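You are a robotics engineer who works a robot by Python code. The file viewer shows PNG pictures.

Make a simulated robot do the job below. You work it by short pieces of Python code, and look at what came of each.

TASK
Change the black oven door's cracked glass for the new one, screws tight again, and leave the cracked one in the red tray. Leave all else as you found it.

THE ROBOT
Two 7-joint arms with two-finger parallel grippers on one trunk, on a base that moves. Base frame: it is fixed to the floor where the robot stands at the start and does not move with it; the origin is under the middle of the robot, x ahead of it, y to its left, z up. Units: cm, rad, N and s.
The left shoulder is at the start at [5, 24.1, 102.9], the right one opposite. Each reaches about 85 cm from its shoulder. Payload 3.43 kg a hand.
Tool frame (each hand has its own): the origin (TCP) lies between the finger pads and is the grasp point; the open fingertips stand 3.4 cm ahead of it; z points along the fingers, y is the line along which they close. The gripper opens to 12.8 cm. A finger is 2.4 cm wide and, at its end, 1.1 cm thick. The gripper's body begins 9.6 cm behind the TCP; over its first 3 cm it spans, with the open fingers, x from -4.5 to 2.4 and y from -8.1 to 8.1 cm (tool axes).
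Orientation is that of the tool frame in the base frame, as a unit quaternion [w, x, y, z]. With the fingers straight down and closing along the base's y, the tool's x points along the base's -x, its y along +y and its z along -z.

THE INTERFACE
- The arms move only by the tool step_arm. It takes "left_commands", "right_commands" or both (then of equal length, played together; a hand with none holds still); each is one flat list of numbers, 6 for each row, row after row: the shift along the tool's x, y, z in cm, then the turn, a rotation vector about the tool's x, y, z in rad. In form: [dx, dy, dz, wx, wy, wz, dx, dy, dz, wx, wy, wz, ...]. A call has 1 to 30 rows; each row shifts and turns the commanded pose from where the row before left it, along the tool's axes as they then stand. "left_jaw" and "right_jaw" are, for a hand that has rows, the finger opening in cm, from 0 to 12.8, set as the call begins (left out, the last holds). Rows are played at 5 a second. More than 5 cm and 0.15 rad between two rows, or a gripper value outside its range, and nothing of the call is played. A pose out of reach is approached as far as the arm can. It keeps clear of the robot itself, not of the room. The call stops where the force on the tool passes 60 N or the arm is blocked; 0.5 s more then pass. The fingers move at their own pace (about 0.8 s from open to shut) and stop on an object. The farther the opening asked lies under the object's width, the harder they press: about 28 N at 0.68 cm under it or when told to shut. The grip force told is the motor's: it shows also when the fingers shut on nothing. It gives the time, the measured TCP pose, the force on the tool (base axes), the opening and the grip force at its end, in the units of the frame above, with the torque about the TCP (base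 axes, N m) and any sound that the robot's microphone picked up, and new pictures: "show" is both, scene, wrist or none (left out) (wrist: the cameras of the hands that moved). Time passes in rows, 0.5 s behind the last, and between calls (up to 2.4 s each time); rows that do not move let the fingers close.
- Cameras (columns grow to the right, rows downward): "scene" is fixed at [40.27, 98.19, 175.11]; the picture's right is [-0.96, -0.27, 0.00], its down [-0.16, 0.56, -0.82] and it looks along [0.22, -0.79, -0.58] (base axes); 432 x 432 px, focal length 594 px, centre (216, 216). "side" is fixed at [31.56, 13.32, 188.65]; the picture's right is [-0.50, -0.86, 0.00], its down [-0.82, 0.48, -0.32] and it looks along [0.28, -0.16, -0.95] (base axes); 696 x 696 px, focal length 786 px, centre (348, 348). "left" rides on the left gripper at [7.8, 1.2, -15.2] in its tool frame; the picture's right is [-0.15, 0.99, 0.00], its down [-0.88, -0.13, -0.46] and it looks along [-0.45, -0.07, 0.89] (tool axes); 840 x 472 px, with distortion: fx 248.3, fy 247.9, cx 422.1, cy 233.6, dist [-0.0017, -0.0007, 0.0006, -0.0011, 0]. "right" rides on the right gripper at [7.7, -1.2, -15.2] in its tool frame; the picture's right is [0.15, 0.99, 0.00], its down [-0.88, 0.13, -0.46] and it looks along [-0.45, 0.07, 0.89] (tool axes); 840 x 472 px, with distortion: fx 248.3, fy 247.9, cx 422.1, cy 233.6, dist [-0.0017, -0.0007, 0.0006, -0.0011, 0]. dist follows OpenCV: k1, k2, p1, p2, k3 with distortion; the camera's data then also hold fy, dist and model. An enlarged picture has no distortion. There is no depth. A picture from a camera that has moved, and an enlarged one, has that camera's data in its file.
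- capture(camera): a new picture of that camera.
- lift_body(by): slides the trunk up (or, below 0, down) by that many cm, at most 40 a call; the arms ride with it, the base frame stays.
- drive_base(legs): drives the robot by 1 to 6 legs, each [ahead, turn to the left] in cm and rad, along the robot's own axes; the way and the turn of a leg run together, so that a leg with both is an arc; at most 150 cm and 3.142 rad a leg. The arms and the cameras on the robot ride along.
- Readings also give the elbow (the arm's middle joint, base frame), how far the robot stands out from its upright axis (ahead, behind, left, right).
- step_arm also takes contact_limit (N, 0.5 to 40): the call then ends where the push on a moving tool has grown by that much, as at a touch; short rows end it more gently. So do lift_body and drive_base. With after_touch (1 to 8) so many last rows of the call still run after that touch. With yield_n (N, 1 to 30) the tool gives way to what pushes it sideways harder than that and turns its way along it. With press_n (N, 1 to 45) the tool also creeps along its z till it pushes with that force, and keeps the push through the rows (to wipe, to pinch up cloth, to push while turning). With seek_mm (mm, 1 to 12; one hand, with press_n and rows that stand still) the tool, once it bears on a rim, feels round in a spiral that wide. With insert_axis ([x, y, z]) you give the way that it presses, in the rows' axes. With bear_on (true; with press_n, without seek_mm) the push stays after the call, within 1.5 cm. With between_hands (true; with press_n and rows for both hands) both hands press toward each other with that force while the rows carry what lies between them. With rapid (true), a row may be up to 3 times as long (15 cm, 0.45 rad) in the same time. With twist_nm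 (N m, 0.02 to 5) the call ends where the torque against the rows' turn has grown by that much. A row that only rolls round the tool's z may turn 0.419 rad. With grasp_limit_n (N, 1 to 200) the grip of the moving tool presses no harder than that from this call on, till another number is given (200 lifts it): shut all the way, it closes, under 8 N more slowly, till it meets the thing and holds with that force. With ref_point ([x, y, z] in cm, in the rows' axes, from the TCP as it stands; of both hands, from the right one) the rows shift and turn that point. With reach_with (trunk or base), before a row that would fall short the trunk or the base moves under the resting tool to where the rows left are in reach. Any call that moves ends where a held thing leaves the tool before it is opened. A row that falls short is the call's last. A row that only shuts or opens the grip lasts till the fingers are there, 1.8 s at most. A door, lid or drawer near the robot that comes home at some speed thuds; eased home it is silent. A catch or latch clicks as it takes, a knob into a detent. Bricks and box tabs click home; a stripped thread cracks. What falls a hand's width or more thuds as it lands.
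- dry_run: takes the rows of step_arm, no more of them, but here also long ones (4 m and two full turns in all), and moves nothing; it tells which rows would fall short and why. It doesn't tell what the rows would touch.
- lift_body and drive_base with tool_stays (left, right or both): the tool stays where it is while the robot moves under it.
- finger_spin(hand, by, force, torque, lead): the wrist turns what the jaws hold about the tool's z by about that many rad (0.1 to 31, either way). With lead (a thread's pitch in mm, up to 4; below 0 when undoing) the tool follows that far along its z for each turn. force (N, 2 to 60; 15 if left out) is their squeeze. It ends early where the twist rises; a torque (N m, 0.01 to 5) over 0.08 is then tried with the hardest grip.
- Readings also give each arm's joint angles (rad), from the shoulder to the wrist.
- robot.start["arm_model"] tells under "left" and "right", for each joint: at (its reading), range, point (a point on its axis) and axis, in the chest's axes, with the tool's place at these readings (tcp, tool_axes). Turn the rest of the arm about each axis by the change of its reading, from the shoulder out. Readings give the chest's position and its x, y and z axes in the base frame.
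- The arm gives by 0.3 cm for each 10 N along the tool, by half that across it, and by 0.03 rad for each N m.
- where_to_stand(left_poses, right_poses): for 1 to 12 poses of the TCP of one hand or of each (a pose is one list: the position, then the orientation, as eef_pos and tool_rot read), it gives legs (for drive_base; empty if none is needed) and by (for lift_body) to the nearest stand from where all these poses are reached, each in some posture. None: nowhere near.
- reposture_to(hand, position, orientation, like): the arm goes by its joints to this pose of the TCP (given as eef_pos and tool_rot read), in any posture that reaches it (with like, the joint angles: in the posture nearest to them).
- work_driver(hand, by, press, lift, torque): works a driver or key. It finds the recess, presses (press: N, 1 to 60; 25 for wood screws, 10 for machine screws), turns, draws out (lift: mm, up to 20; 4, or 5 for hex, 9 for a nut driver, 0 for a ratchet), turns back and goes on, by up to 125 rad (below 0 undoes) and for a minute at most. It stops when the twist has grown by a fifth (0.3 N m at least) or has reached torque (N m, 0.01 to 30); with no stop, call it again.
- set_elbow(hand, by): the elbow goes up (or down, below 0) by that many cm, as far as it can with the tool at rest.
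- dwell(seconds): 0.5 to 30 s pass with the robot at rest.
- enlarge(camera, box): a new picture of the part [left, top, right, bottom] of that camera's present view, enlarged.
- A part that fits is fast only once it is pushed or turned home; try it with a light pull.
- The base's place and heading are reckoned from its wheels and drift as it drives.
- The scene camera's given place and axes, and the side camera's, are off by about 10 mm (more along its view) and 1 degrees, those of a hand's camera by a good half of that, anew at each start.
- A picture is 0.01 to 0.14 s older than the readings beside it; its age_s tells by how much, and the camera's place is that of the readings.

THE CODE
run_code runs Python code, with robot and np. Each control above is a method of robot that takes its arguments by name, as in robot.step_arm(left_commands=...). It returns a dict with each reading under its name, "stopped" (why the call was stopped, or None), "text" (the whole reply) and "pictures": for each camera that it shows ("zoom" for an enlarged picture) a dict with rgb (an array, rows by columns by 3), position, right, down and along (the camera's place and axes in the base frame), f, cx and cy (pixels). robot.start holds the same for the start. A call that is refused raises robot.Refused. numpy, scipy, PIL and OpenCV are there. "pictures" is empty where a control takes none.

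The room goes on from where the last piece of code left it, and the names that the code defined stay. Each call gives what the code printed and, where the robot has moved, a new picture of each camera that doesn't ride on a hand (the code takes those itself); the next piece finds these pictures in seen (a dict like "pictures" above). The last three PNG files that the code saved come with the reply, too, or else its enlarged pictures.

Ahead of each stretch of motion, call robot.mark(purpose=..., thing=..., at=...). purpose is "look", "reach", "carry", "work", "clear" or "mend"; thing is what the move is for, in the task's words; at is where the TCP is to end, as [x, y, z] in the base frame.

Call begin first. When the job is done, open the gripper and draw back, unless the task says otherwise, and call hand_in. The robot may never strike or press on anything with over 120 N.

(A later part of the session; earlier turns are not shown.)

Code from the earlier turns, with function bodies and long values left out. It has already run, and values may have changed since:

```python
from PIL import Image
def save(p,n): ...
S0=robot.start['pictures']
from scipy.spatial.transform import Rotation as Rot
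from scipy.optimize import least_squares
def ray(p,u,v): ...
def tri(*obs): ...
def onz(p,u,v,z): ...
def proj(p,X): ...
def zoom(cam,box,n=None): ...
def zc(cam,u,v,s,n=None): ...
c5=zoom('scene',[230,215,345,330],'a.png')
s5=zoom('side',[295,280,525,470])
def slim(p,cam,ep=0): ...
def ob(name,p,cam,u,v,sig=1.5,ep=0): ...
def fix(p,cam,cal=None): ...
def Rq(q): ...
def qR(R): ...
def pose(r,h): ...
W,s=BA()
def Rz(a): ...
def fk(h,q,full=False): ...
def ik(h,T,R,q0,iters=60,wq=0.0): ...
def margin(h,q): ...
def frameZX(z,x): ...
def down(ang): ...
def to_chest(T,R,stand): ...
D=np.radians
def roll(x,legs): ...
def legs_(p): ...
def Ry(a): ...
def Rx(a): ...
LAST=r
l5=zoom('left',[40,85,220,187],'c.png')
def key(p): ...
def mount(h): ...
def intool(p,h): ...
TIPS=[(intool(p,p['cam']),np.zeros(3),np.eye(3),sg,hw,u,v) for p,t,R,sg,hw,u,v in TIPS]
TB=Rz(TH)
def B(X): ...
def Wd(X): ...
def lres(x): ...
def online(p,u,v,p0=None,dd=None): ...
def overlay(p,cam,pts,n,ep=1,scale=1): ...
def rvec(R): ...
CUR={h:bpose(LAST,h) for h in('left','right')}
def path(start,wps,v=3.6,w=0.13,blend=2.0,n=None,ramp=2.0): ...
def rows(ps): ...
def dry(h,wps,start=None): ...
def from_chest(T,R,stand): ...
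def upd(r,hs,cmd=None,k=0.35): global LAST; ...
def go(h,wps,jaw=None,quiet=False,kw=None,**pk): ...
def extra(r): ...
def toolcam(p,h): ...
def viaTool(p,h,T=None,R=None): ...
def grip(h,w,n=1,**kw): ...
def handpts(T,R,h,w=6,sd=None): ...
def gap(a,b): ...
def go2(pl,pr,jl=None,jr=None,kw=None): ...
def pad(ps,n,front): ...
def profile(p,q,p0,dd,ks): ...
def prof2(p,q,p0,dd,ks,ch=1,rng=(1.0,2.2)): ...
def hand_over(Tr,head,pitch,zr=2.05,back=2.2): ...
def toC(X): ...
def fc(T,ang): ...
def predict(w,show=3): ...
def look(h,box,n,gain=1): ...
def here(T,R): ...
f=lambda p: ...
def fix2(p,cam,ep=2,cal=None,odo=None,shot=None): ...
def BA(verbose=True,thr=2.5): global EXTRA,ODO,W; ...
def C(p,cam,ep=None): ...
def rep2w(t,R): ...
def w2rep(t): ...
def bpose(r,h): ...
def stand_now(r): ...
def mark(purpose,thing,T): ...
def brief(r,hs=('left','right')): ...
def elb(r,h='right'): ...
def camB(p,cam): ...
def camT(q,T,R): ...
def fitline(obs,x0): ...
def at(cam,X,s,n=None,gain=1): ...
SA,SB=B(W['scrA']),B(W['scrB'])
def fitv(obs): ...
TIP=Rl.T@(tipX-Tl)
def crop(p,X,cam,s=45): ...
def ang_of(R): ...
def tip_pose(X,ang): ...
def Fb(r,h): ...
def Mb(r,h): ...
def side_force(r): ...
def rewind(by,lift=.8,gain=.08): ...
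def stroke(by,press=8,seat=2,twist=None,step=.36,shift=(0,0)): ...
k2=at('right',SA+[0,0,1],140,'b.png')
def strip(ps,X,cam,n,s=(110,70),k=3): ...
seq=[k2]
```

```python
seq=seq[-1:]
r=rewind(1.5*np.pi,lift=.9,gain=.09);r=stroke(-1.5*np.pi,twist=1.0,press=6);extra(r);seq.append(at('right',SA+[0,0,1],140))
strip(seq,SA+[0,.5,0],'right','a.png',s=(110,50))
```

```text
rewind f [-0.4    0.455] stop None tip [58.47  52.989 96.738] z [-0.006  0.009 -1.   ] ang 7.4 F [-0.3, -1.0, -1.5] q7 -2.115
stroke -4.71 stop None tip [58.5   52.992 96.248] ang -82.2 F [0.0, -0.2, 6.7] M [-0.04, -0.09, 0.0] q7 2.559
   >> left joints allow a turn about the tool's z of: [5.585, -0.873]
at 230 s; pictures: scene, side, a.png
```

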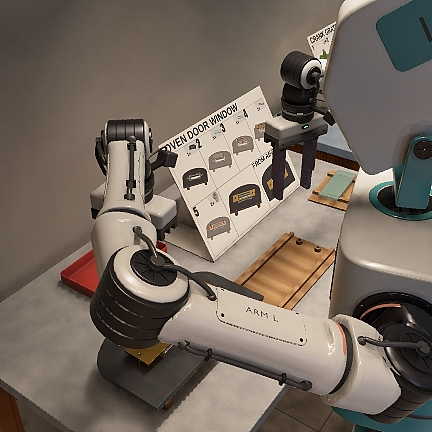

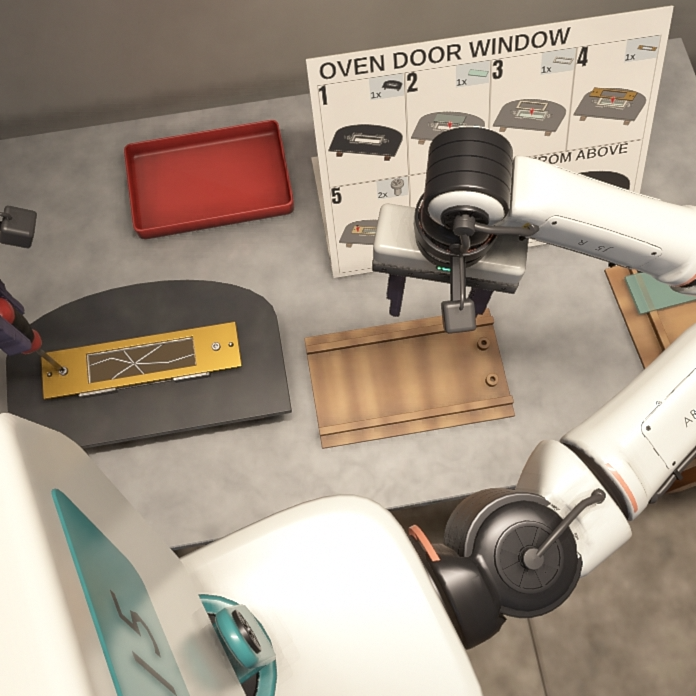

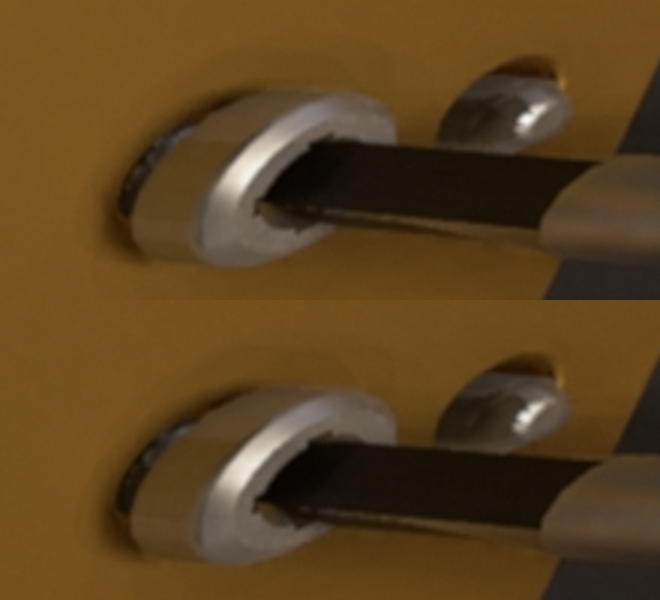

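```python
T,R=CUR['left'];a=ang_of(R)
mark('work','screw',SB+[0,0,17.6])
r=go('left',[(T+[0,0,2.0],R,2),tip_pose(SB+[0,0,2.2],D(185)),(*tip_pose(SB+[0,0,.6],D(178)),2)],v=2.5,w=.135)
k1=at('left',SB+[0,0,1],140,'a.png');k2=at('right',SB+[0,0,1],140,'b.png');k3=at('right',SA+[0,0,1],140,'c.png')
```

```text
t 233.6 stopped: None
  left [ 58.382  34.593 113.97 ] z [-0.005  0.005 -1.   ] x [-0.999  0.045  0.005] F [0.7, -0.4, -0.7] M [0.02, 0.02, 0.03] w 2.89 g 27.7 q [1.916, -0.086, -1.499, 1.276, 1.894, -1.712, 1.073]
   err [-0.164 -0.078 -0.432] rows 18
   >> left joints allow a turn about the tool's z of: [4.014, -2.269]
at 234 s; pictures: scene, side, a.png, b.png, c.png
```

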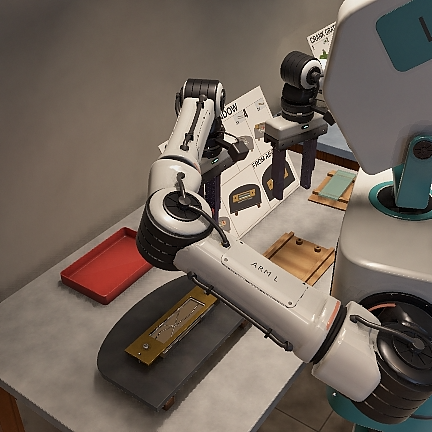

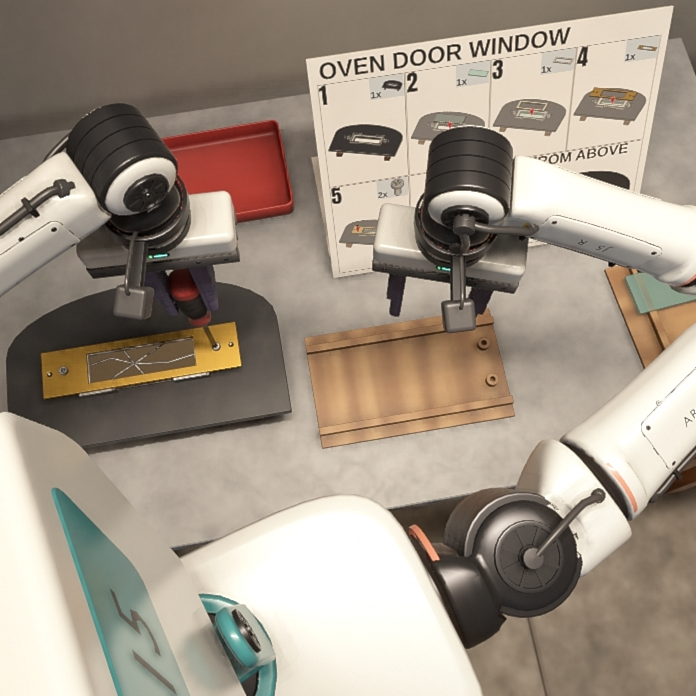

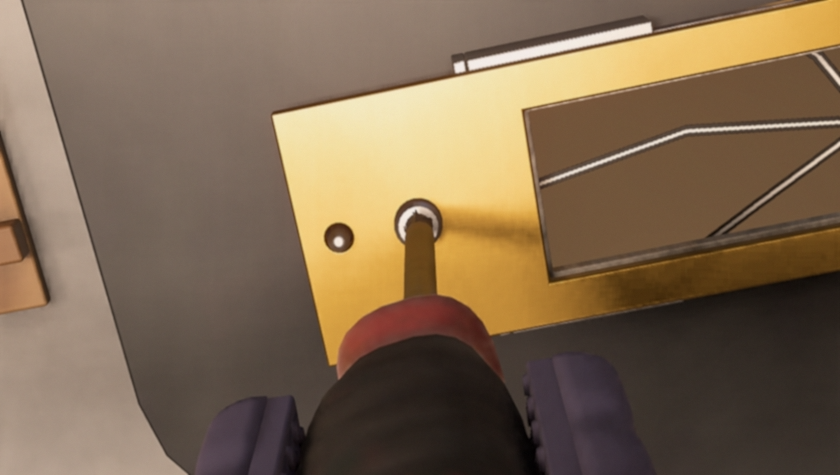

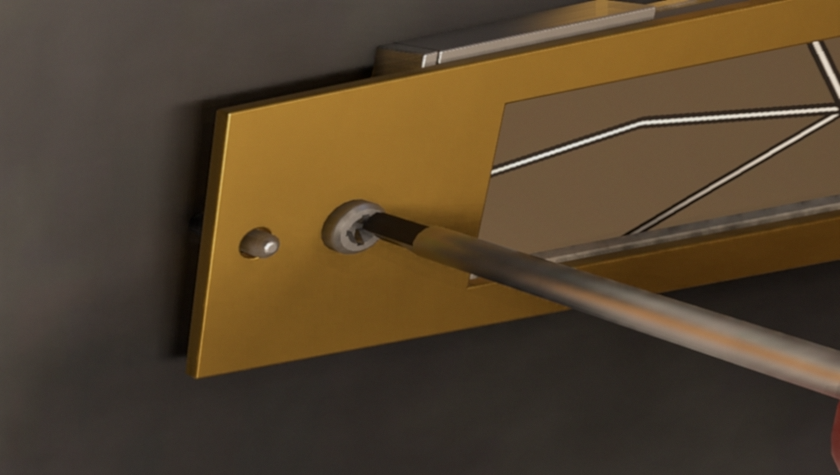

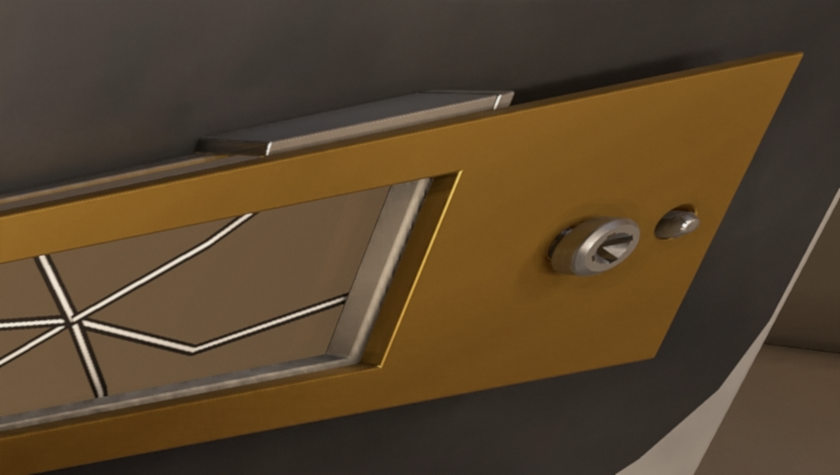

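```python
r=robot.step_arm(left_commands=[-.18,-.03,0,0,0,0]+[0.]*6*4,press_n=15);upd(r,['left']);brief(r,['left'])
for i in range(6):
    r=robot.step_arm(left_commands=[0,0,0,0,0,-.04]*12,press_n=15,twist_nm=.15,ref_point=[float(x) for x in TIP]);upd(r,['left'])
    T,R=CUR['left'];print(r['stopped'],'tip',T+R@TIP,'ang',round(np.degrees(ang_of(R)),1),'F',r['left_ft_force'],'M',r['left_moment'])
    if not r['stopped']: break
k1=at('left',SB+[0,0,1],140,'a.png');k2=at('right',SB+[0,0,1],140,'b.png')
```

```text
t 234.7 stopped: None
  left [ 58.59  34.61 113.58] z [-0.     0.002 -1.   ] x [-0.999  0.043  0.   ] F [-0.1, -0.2, 14.5] M [0.05, 0.01, 0.04] w 2.89 g 27.8 q [1.908, -0.086, -1.499, 1.278, 1.883, -1.707, 1.073]
None tip [58.611 34.557 95.746] ang -155.1 F [-0.5, 0.6, 14.1] M [0.04, 0.08, -0.02]
at 238 s; pictures: scene, side, a.png, b.png
```

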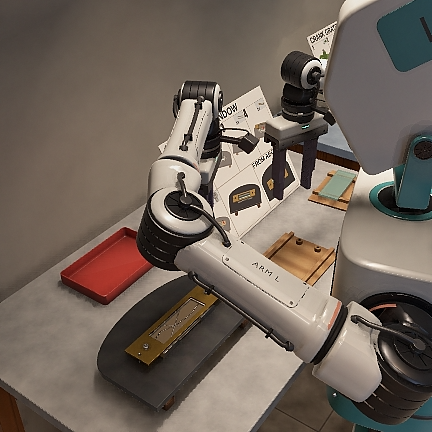

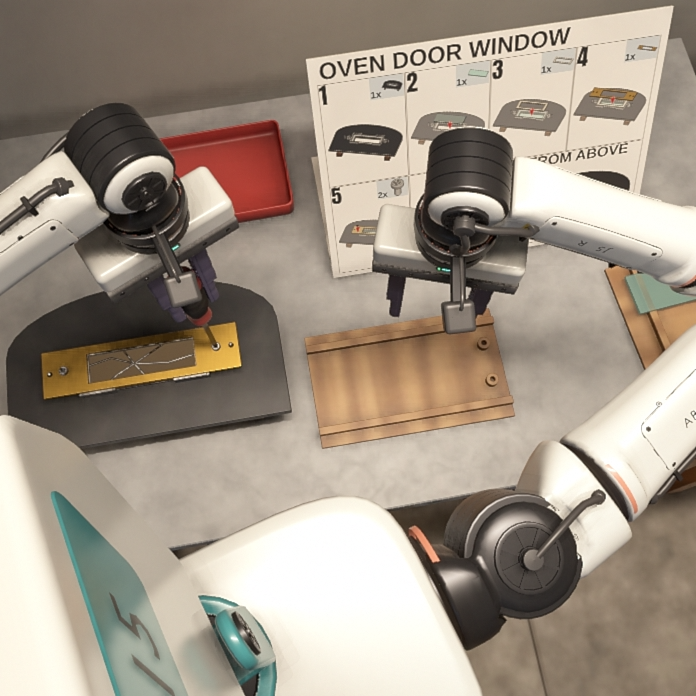

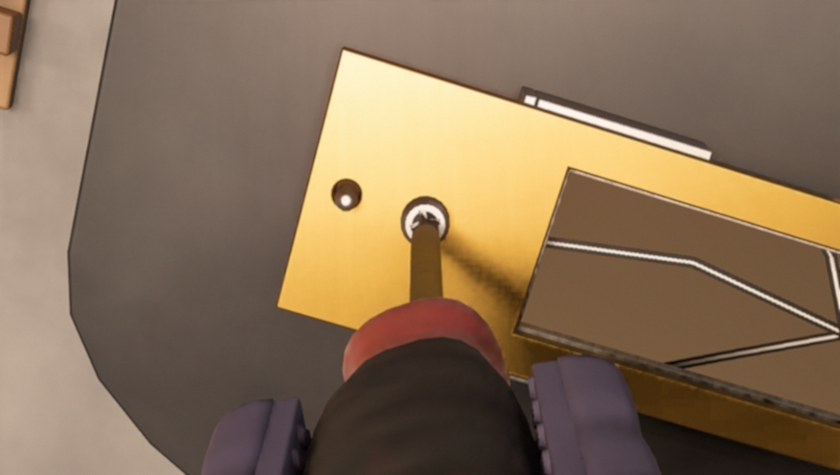

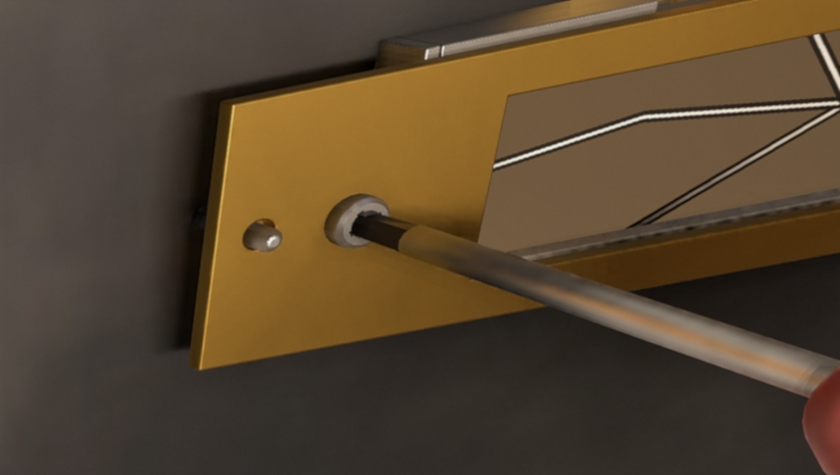

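```python
seq=[k2]
r=stroke(-1.05,press=12,seat=0,twist=.15,step=.12)
if not r['stopped']:
    for i in range(3):
        r=rewind(1.5*np.pi,lift=1.0 if i==0 else .9,gain=.09);r=stroke(-1.5*np.pi,twist=1.0);seq.append(at('right',SB+[0,0,1],140))
        if r['stopped']: break
strip(seq,SB+[0,-.5,0],'right','a.png',s=(110,45))
```

```text
stroke -1.05 stop None tip [58.666 34.511 95.716] ang -94.9 F [0.1, -0.1, 12.0] M [0.06, -0.07, -0.01] q7 2.574
rewind f [0.215 0.326] stop None tip [58.535 34.633 96.258] z [-0.009  0.005 -1.   ] ang -4.7 F [0.2, 0.8, -0.9] q7 -2.098
stroke -4.71 stop None tip [58.572 34.474 95.866] ang -94.8 F [0.3, -1.2, 7.9] M [-0.09, 0.01, -0.04] q7 2.604
rewind f [ 0.276 -0.619] stop None tip [58.867 34.581 96.556] z [-0.002 -0.    -1.   ] ang -4.7 F [-0.4, -0.6, -1.0] q7 -2.098
stroke -4.71 stop None tip [58.604 34.627 95.947] ang -94.7 F [-0.6, 0.2, 8.1] M [0.05, -0.06, -0.02] q7 2.592
rewind f [0.001 0.279] stop None tip [58.706 34.473 96.357] z [-0.005  0.003 -1.   ] ang -4.7 F [0.5, -0.8, -0.5] q7 -2.094
stroke -4.71 stop None tip [58.6   34.601 96.036] ang -94.6 F [-0.9, 0.1, 8.0] M [0.03, 0.07, 0.04] q7 2.606
at 262 s; pictures: scene, side, a.png
```

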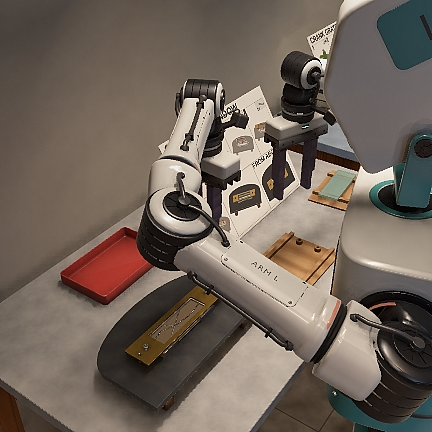

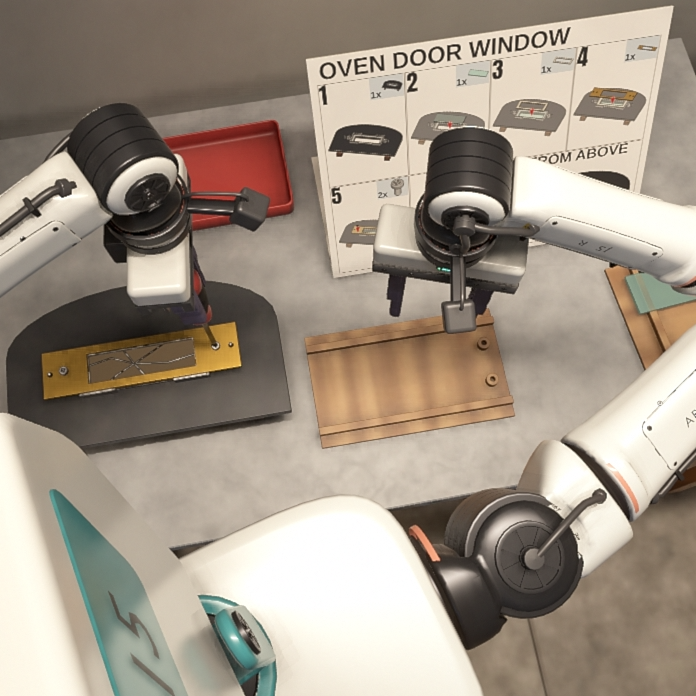

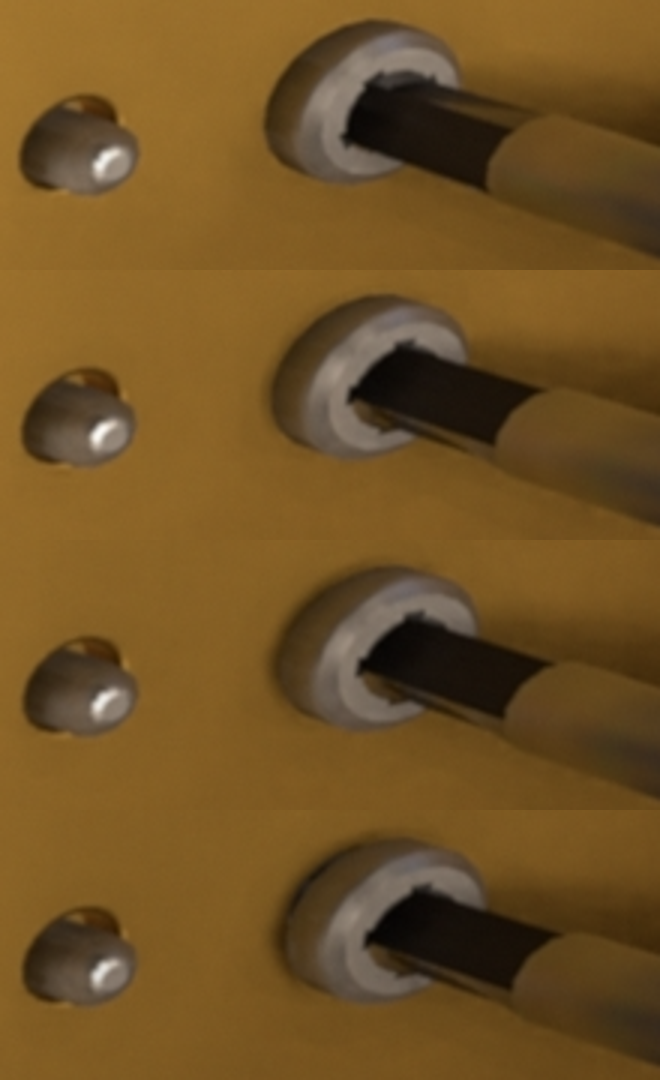

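```python
seq=seq[-1:]
for i in range(3):
    r=rewind(1.5*np.pi,lift=.9,gain=.09);r=stroke(-1.5*np.pi,twist=1.0,press=7);seq.append(at('right',SB+[0,0,1],140))
    if r['stopped']: break
strip(seq,SB+[0,-.5,0],'right','a.png',s=(110,45))
```

```text
rewind f [-0.538 -0.047] stop None tip [58.681 34.559 96.568] z [-0.01   0.001 -1.   ] ang -4.8 F [0.0, 0.4, -1.0] q7 -2.107
stroke -4.71 stop None tip [58.6   34.6   96.157] ang -94.6 F [-0.3, 0.8, 5.9] M [0.07, -0.02, -0.04] q7 2.595
rewind f [-0.17   0.463] stop None tip [58.485 34.676 96.638] z [-0.01   0.001 -1.   ] ang -4.6 F [-0.6, -0.2, -0.5] q7 -2.1
stroke -4.71 stop None tip [58.613 34.627 96.187] ang -94.4 F [0.7, -1.4, 5.6] M [-0.02, -0.03, 0.0] q7 2.587
rewind f [ 0.437 -0.296] stop None tip [58.461 34.689 96.667] z [-0.005  0.003 -1.   ] ang -4.5 F [0.3, 0.6, -0.7] q7 -2.094
stroke -4.71 stop None tip [58.533 34.525 96.166] ang -94.4 F [-0.2, -0.7, 5.5] M [-0.12, 0.08, 0.0] q7 2.574
at 285 s; pictures: scene, side, a.png
```

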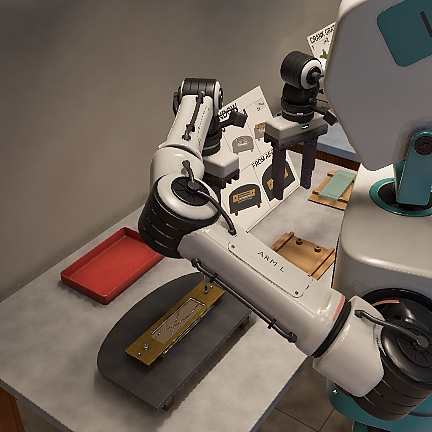

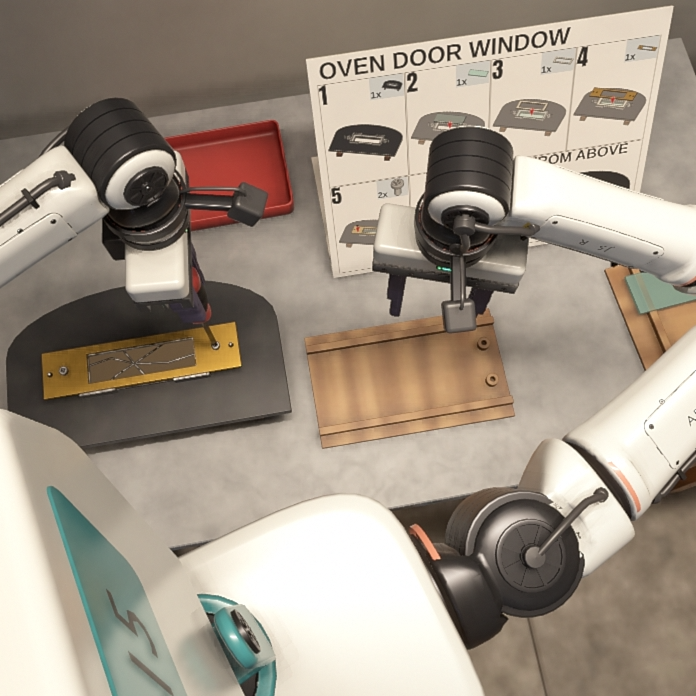

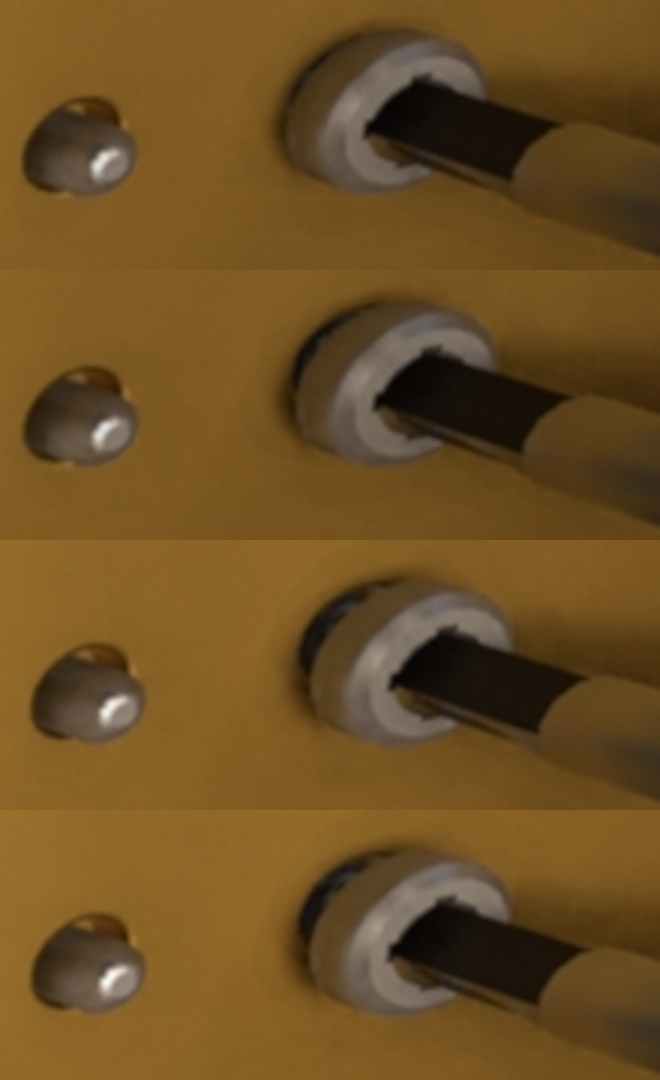

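```python
T,R=CUR['left'];LPARK=(np.array([54,77,114.5]),down(D(195)))
FC=(SA+SB)/2;RN=down(D(90));print(FC)
pl=path(CUR['left'],[(T+[0,0,3],R,2),LPARK],v=3.6)
pr=path(CUR['right'],[(np.array([FC[0],FC[1]-5,107]),RN),(np.array([FC[0],FC[1],103.0]),RN)],v=3.4)
n=max(len(pl),len(pr))+4;pl=pad(pl,n,False);pr=pad(pr,n,True)
g=[gap(handpts(*a,'left',3,'axial'),handpts(*b,'right',8)) for a,b in zip(pl,pr)];print(n,np.round(g,1))
tx=robot.dry_run(left_commands=rows(pl),right_commands=rows(pr))['text'];print(tx)
if min(g)>4 and 'every row' in tx:
    mark('reach','frame',[FC[0],FC[1],98.5]);r=go2(pl,pr,jr=7.6)
    R10=robot.capture(camera='right')['pictures']['right'];save(R10,'a.png')
    m1=at('left',FC+[0,0,1],160,'b.png');m2=at('scene',FC+[0,0,1],100,'c.png')
```

```text
[58.643 43.84  95.937]
21 [ 4.5  4.6  5.3  7.   9.8 13.4 17.1 20.5 23.1 24.9 25.1 25.6 25.5 24.5 23.8 22.6 20.1 17.2 14.9 13.6 13.1]
every row is in reach
t 289.4 stopped: None
  left [ 54.136  77.209 114.35 ] z [-0.002 -0.001 -1.   ] x [-0.966 -0.257  0.002] F [-1.3, -0.3, -1.0] M [-0.04, 0.03, 0.03] w 2.89 g 27.8 q [1.88, 0.937, -1.532, 1.527, 1.747, -1.866, 0.6]
  right [ 58.674  43.608 102.8  ] z [ 0.004 -0.005 -1.   ] x [ 0.     1.    -0.005] F [0.0, -0.6, -0.6] M [0.0, 0.02, -0.03] w 7.62 g 0.0 q [1.672, 0.232, -1.576, 1.599, -1.475, 1.592, 0.073]
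   >> left joints allow a turn about the tool's z of: [3.491, -2.443]
   >> right joints allow a turn about the tool's z of: [2.967, -2.967]
at 289 s; pictures: scene, side, a.png, b.png, c.png
```

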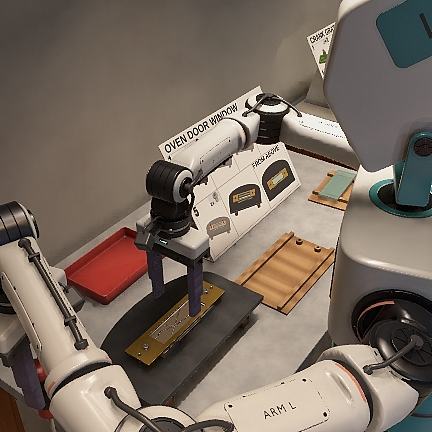

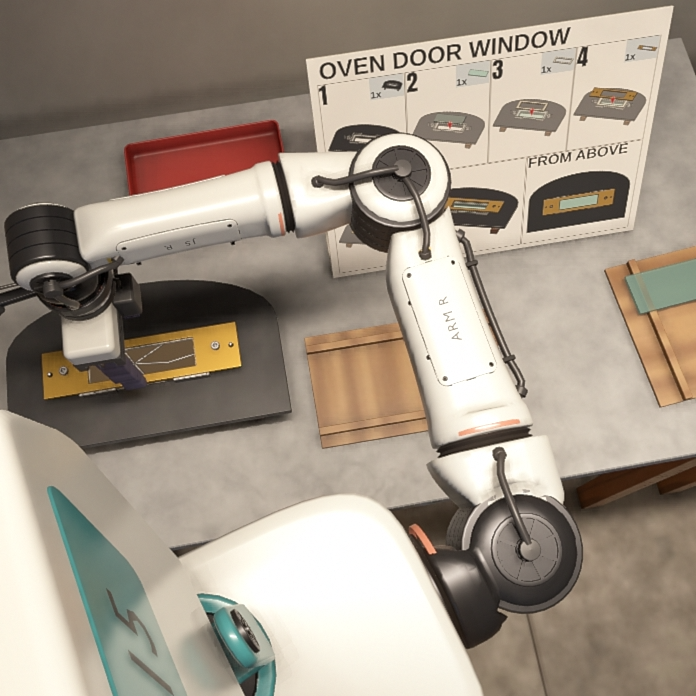

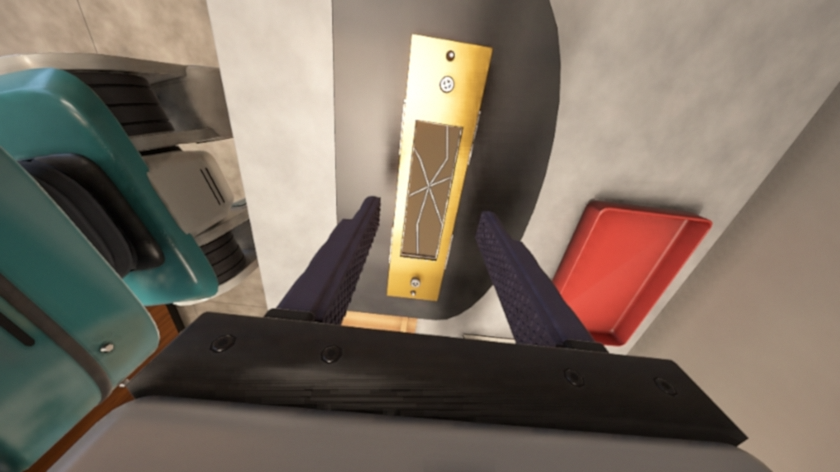

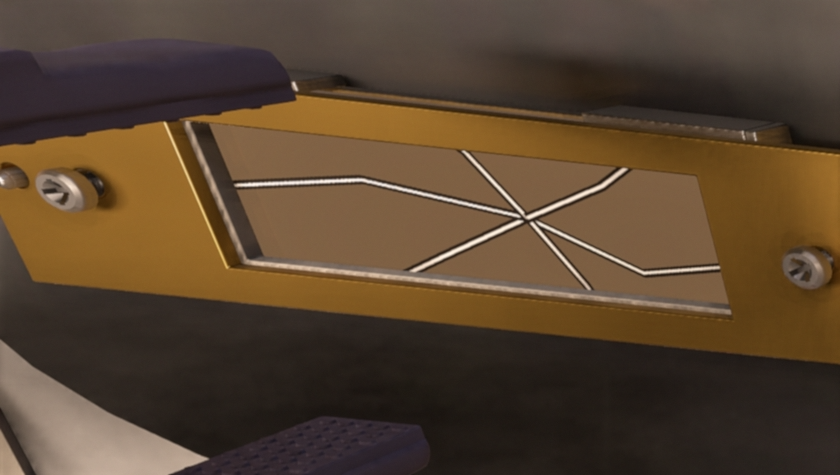

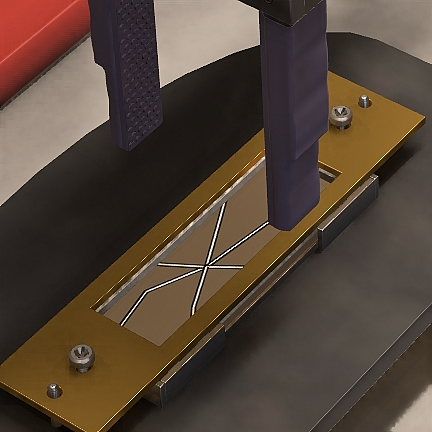

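```python
m3=zoom('right',[380,25,520,104],'a.png');m4=zoom('right',[345,232,485,311],'b.png');m5=zoom('right',[350,150,520,246],'c.png')
qL,qS=camB(m1,'left'),camB(m2,'scene')
print('pins pred',proj(qL,B(W['pinB'])),proj(qS,B(W['pinA'])),proj(qS,B(W['pinB'])),'crack',proj(qL,B(W['crack'])),proj(qS,B(W['crack'])))
for a_,b_ in(((423,426),(124,151)),((323,417),(162,123))): print(tri((qL,*a_),(qS,*b_)))
print('screw A',tri((qL,803,270),(qS,81,353)),'B',tri((qL,58,191),(qS,341,113)))
print(CUR['right'][0])
```

```text
pins pred [  7.718 180.922] [ 52.773 385.962] [363.968  97.192] crack [532.029 217.291] [207.087 265.971]
(array([ 62.22 ,  45.646, 100.255]), array([0.016, 0.016]))
(array([62.434, 42.857, 99.798]), array([0.071, 0.071]))
screw A (array([58.62 , 52.999, 96.339]), array([0.059, 0.059])) B (array([58.527, 34.812, 96.51 ]), array([0.054, 0.054]))
[ 58.654  43.759 102.93 ]
at 289 s; pictures: a.png, b.png, c.png
```

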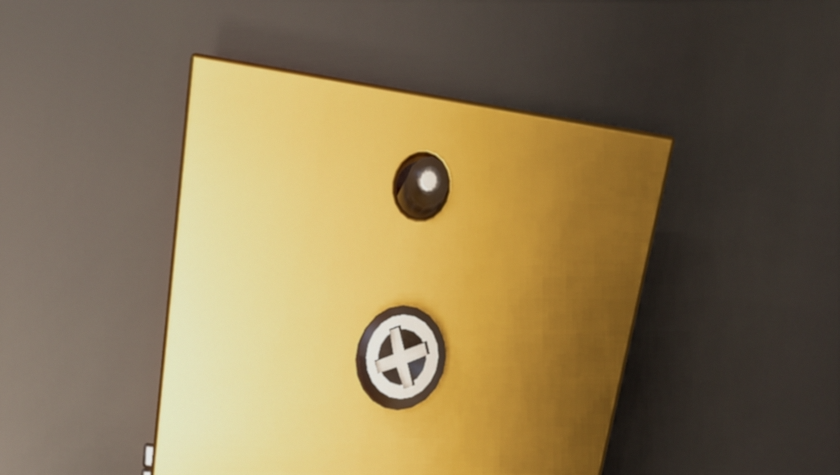

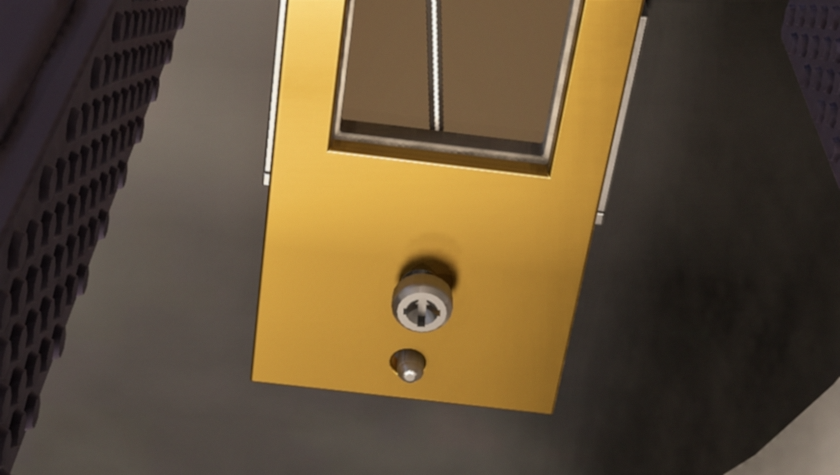

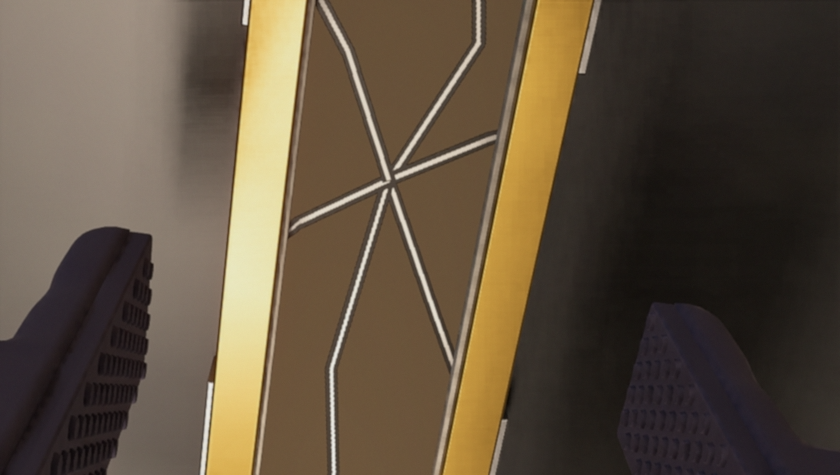

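```python
ob('pinA',m3,'right',428,180,1.5,3);ob('pinB',m4,'right',409,376,1.5,3);ob('crack',m5,'right',390,180,3,3)
for sg,(u,v) in(((1,-1),(151,235)),((1,1),(652,304)),((-1,1),(619,434))): TIPS.append((intool(m5,'right'),np.zeros(3),np.eye(3),sg,3.81,u,v))
s=BA();SA,SB=B(W['scrA']),B(W['scrB']);PA,PB=B(W['pinA']),B(W['pinB']);print(SA,SB,PA,PB,[B(W[n]) for n in('fA_far','fA_near','fB_far','fB_near','crack','doorNR')])
FL=np.linalg.norm(W['fA_far']-W['fB_far'])/2+np.linalg.norm(W['fA_near']-W['fB_near'])/2;FW=np.linalg.norm(W['fA_far']-W['fA_near'])/2+np.linalg.norm(W['fB_far']-W['fB_near'])/2;print(FL,FW)
def rectfit(obs,L,Wd_,z0,free=False):
    """obs: (toolcam,u,v,sx,sy); returns centre x,y,z, yaw, pitch in tool axes"""
    def f(x):
        R=Rot.from_rotvec([0,x[4],x[3]]).as_matrix();r=[]
        for q,u,v,sx,sy in obs: r+=list(proj(q,x[:3]+R@[sx*L/2,sy*Wd_/2,0])-[u,v])
        return r+[x[4]/(.03 if free else .004)]
    s=least_squares(f,[0,0,z0,0,0]);return s.x,s.fun
qa,qb=toolcam(m3,'right'),toolcam(m4,'right')
x,f_=rectfit([(qa,194,56,1,-1),(qa,672,140,1,1),(qb,253,380,-1,-1),(qb,552,413,-1,1)],FL,FW,7);print(x,f_)
Tr,Rr=CUR['right'];print('frame centre',Tr+Rr@x[:3])
q=toolcam(m5,'right');print('wall ends',[onz(q,u,v,x[2]+.45) for u,v in((245,25),(583,73),(211,383),(504,420))])
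print('pins in tool',onz(qa,428,180,x[2]-.33),onz(qb,409,376,x[2]-.33))
```

```text
side [ 0.02  -0.319 -0.673] [-0.114 -0.609  2.26 ]
scene [ 0.786 -0.696  0.033] [ 0.451 -1.433 -0.528]
left [-0.165 -0.436  0.046] [-0.115  0.29   0.381]
right [-0.195 -0.708  0.251] [-0.309 -0.429  0.784]
odo [-0.247  0.798 -0.016 -0.81   1.038  0.015 -0.791  1.089  0.013] extra [1.139 0.1  ]
  res gNL scene 0 [-0.356  2.897]
  res gFR left 0 [ 3.37  -0.021]
  res gNL right 1 [-3.333  0.538]
[58.619 53.034 95.955] [58.646 34.633 95.958] [58.608 54.854 95.954] [58.636 32.83  95.956] [array([61.487, 55.709, 95.551]), array([55.746, 55.703, 95.53 ]), array([61.502, 31.964, 95.558]), array([55.782, 31.966, 95.546]), array([58.532, 44.857, 94.746]), array([49.726, 26.866, 93.683])]
23.74147453464076 5.730657158857662
[ 0.074 -0.142  7.324  0.001  0.001] [ 0.027  0.843  0.151 -0.79  -0.606 -0.649  0.327  0.547  0.17 ]
frame centre [58.522 43.82  95.606]
wall ends [array([ 3.628, -3.116,  7.774]), array([3.639, 2.919, 7.774]), array([-3.416, -3.128,  7.774]), array([-3.405,  2.868,  7.774])]
pins in tool [11.106 -0.083  6.994] [-10.986  -0.128   6.994]
at 289 s; pictures: none, as the robot has not moved
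```

```python
Tr,Rr=CUR['right'];Rg=down(ang_of(Rr)-x[3]);T=Tr+Rr@np.array([x[0],x[1],x[2]-2.85])
PINS_T=(onz(qa,428,180,x[2]-.33)-x[:3],onz(qb,409,376,x[2]-.33)-x[:3])
mark('reach','frame',T)
r=go('right',[(T,Rg)],v=1.5,jaw=7.0,kw=dict(contact_limit=4))
if not r['stopped']:
    r=grip('right',0,grasp_limit_n=16);FRAME_HOME=CUR['right']
    n0=[zoom('right',[385,0,525,79]),zoom('right',[345,255,485,334])];save(n0[0],'a.png');save(n0[1],'b.png')
    m2=at('scene',FC+[0,0,1],100,'c.png')
```

```text
t 291.7 stopped: None
  right [58.454 43.731 98.49 ] z [ 0.004 -0.005 -1.   ] x [-0.003  1.    -0.005] F [0.3, 0.0, -0.2] M [-0.03, 0.04, 0.04] w 7.02 g 0.1 q [1.6, 0.23, -1.63, 1.607, -1.546, 1.524, 0.08]
   err [-0.064 -0.094  0.034] rows 5
   >> right joints allow a turn about the tool's z of: [2.967, -2.967]
t 293.0 stopped: None
  right [58.465 43.703 98.46 ] z [ 0.  0. -1.] x [-0.002  1.     0.   ] F [-0.7, -0.4, 0.2] M [0.03, -0.02, -0.01] w 5.77 g 13.6 q [1.597, 0.237, -1.628, 1.607, -1.545, 1.518, 0.077]
   >> right joints allow a turn about the tool's z of: [2.967, -2.967]
at 293 s; pictures: scene, side, a.png, b.png, c.png
```

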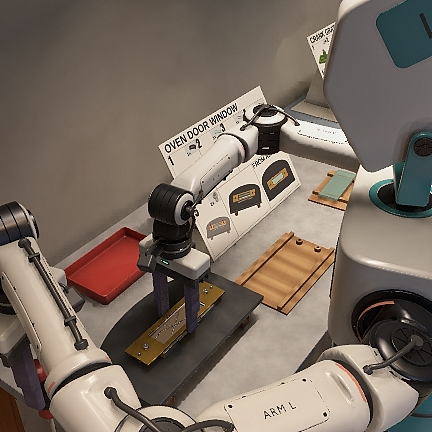

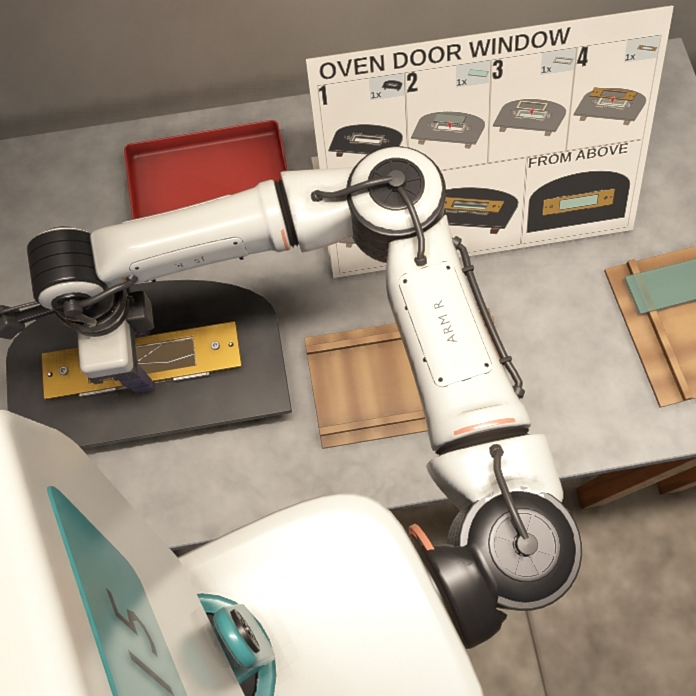

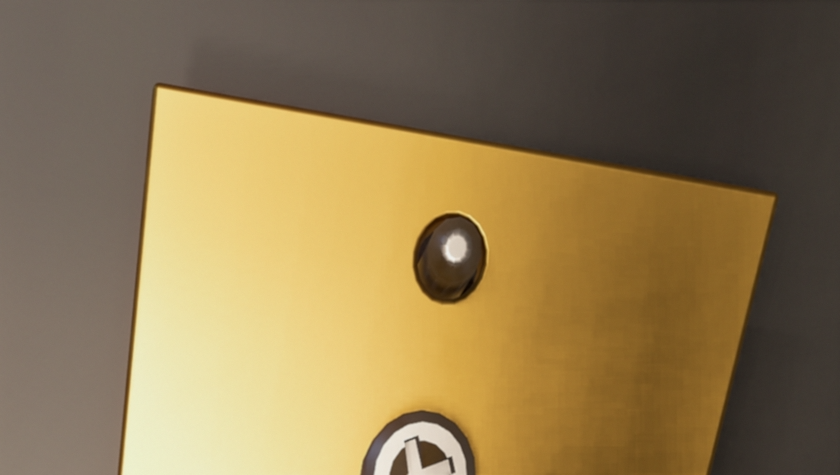

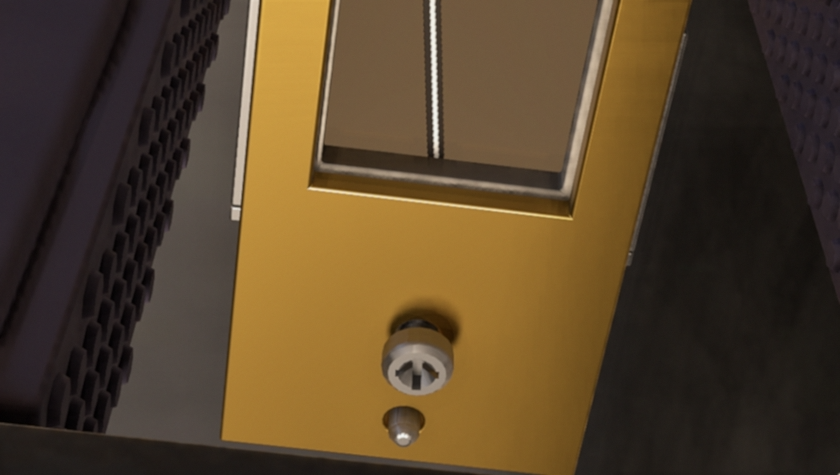

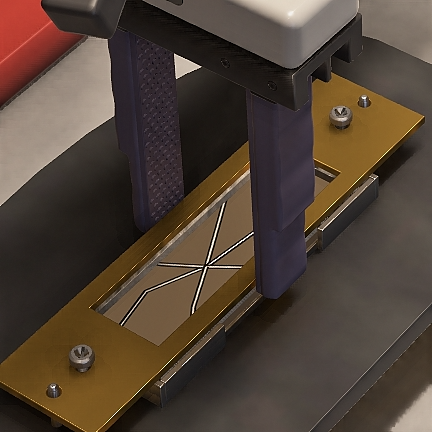

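```python
mark('carry','frame',CUR['right'][0]+[0,0,1.5])
r=go('right',[(CUR['right'][0]+[0,0,1.5],None)],v=.2,blend=1,kw=dict(contact_limit=4))
n1=[zoom('right',[385,0,525,79]),zoom('right',[345,255,485,334])];save(n1[0],'a.png');save(n1[1],'b.png')
m2=at('scene',FC+[0,0,1],110,'c.png')
```

```text
t 295.3 stopped: None
  right [58.675 43.741 99.8  ] z [ 0.  0. -1.] x [-0.002  1.     0.   ] F [0.7, -1.1, -3.4] M [0.01, 0.02, -0.03] w 5.77 g 13.8 q [1.621, 0.237, -1.607, 1.607, -1.52, 1.545, 0.075]
   err [ 0.184 -0.037 -0.167] rows 9
   >> right joints allow a turn about the tool's z of: [2.967, -2.967]
at 295 s; pictures: scene, side, a.png, b.png, c.png
```

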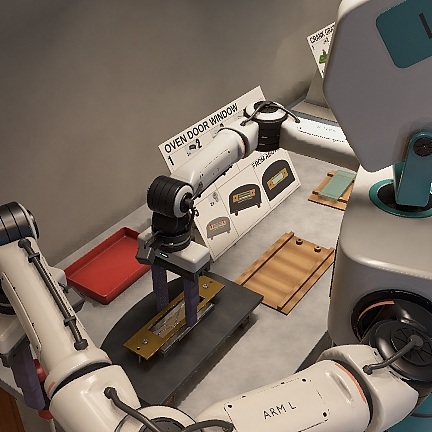

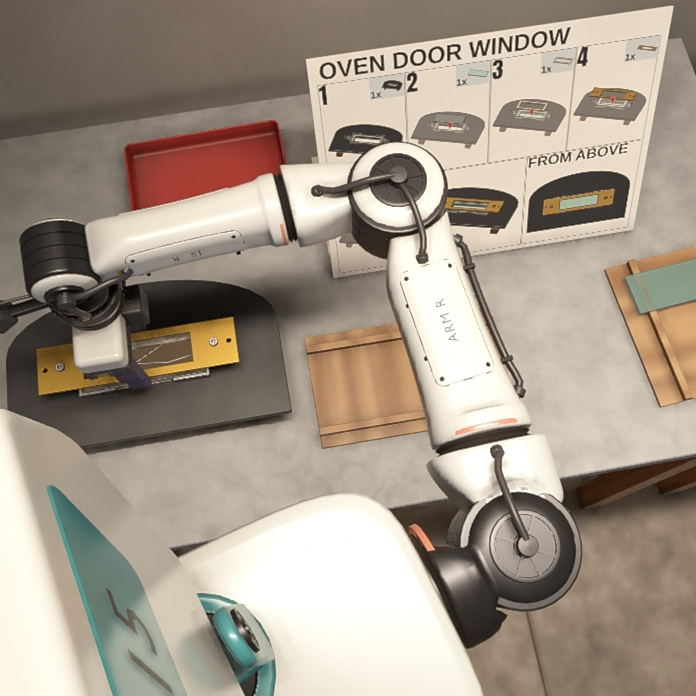

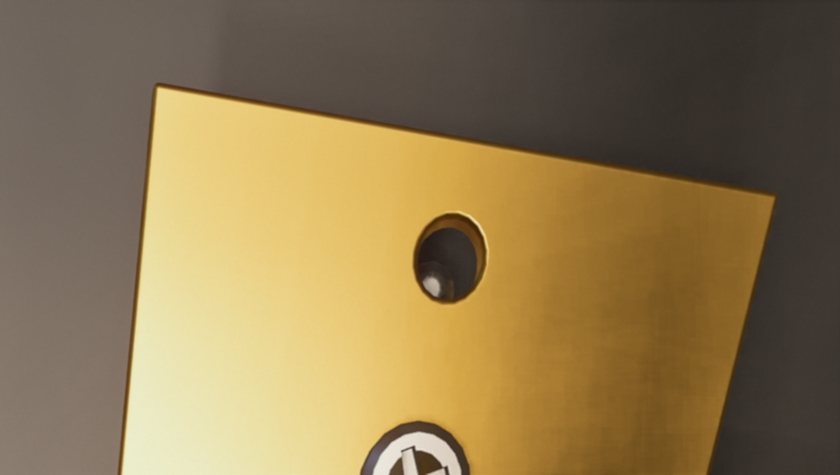

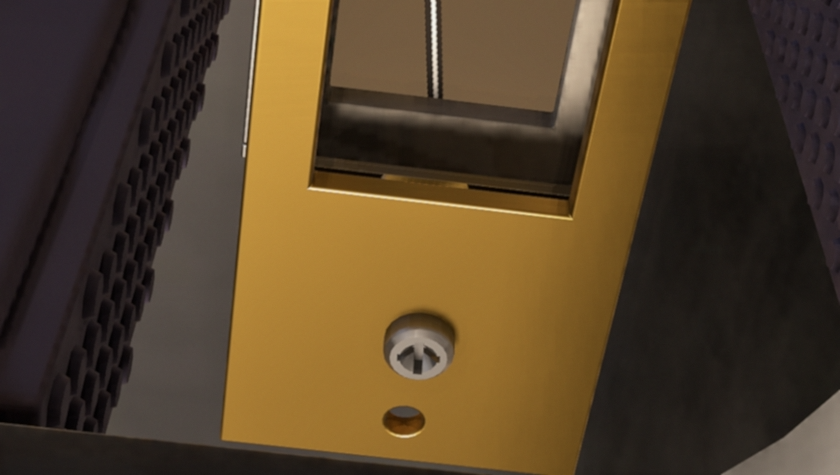

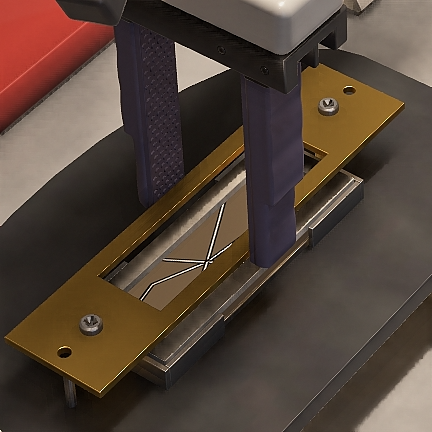

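```python
qs,ql=camB(s5,'side') if False else None,None
def camB(p,cam,ep=None):
    q=C(p,cam,ep)
    for k in('right','down','along'): q[k]=TB.T@q[k]
    q['position']=B(q['position']);return q
qs,ql,qc=camB(s5,'side',0),camB(l5,'left',1),camB(c5,'scene',0)
print(tri((qs,77,529),(ql,707,207),(qc,190,346)),tri((qs,73,506),(ql,714,233),(qc,177,341)),tri((qs,661,432),(ql,52,141),(qc,392,125)))
print('far rail',[onz(qs,u,v,89.45) for u,v in((33,260),(36,282),(598,170),(602,190))])
print('board top',B(W['b1NL']),'socket',B(W['sockN']),'card',onz(camB(S0['side'],'side',0),333,277,88))
T0,R0_=CUR['right'];RB=down(D(0));FRAME_REST=np.array([53.3,7.6,89.45+.3+2.85])
w=[(T0+[0,0,3.5],R0_),(FRAME_REST+[0,3,9.5],down(D(8))),(FRAME_REST+[0,0,1.2],RB,1.3)]
ps=path(CUR['right'],w,v=3.0,w=.11);print(len(ps));tx=robot.dry_run(right_commands=rows(ps))['text'];print(tx)
if 'every row' in tx:
    mark('carry','frame',FRAME_REST);r=go('right',w,v=3.0,w=.11)
    save(robot.capture(camera='right')['pictures']['right'],'a.png');m2=at('scene',FRAME_REST-[0,0,2],110,'c.png')
```

```text
(array([47.046, 23.864, 89.517]), array([0.055, 0.089, 0.117])) (array([47.994, 23.839, 89.461]), array([0.016, 0.03 , 0.014])) (array([46.939, -1.03 , 89.571]), array([0.076, 0.038, 0.039]))
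far rail [array([59.001, 23.797, 89.45 ]), array([57.992, 23.825, 89.45 ]), array([58.849, -1.162, 89.45 ]), array([57.91 , -1.119, 89.45 ])]
board top [45.521 23.862 88.507] socket [50.419  0.835 89.594] card [68.68 18.61 88.  ]
22
every row is in reach
t 299.9 stopped: None
  right [53.377  7.613 93.61 ] z [-0.002 -0.002 -1.   ] x [ 1.    -0.    -0.002] F [0.0, 0.0, -3.6] M [0.01, -0.03, 0.02] w 5.77 g 13.8 q [1.501, 1.543, -1.703, 2.398, -1.723, 1.438, 1.145]
   err [ 0.077  0.013 -0.19 ] rows 21
   >> right joints allow a turn about the tool's z of: [1.745, -4.014]
at 300 s; pictures: scene, side, a.png, c.png
```

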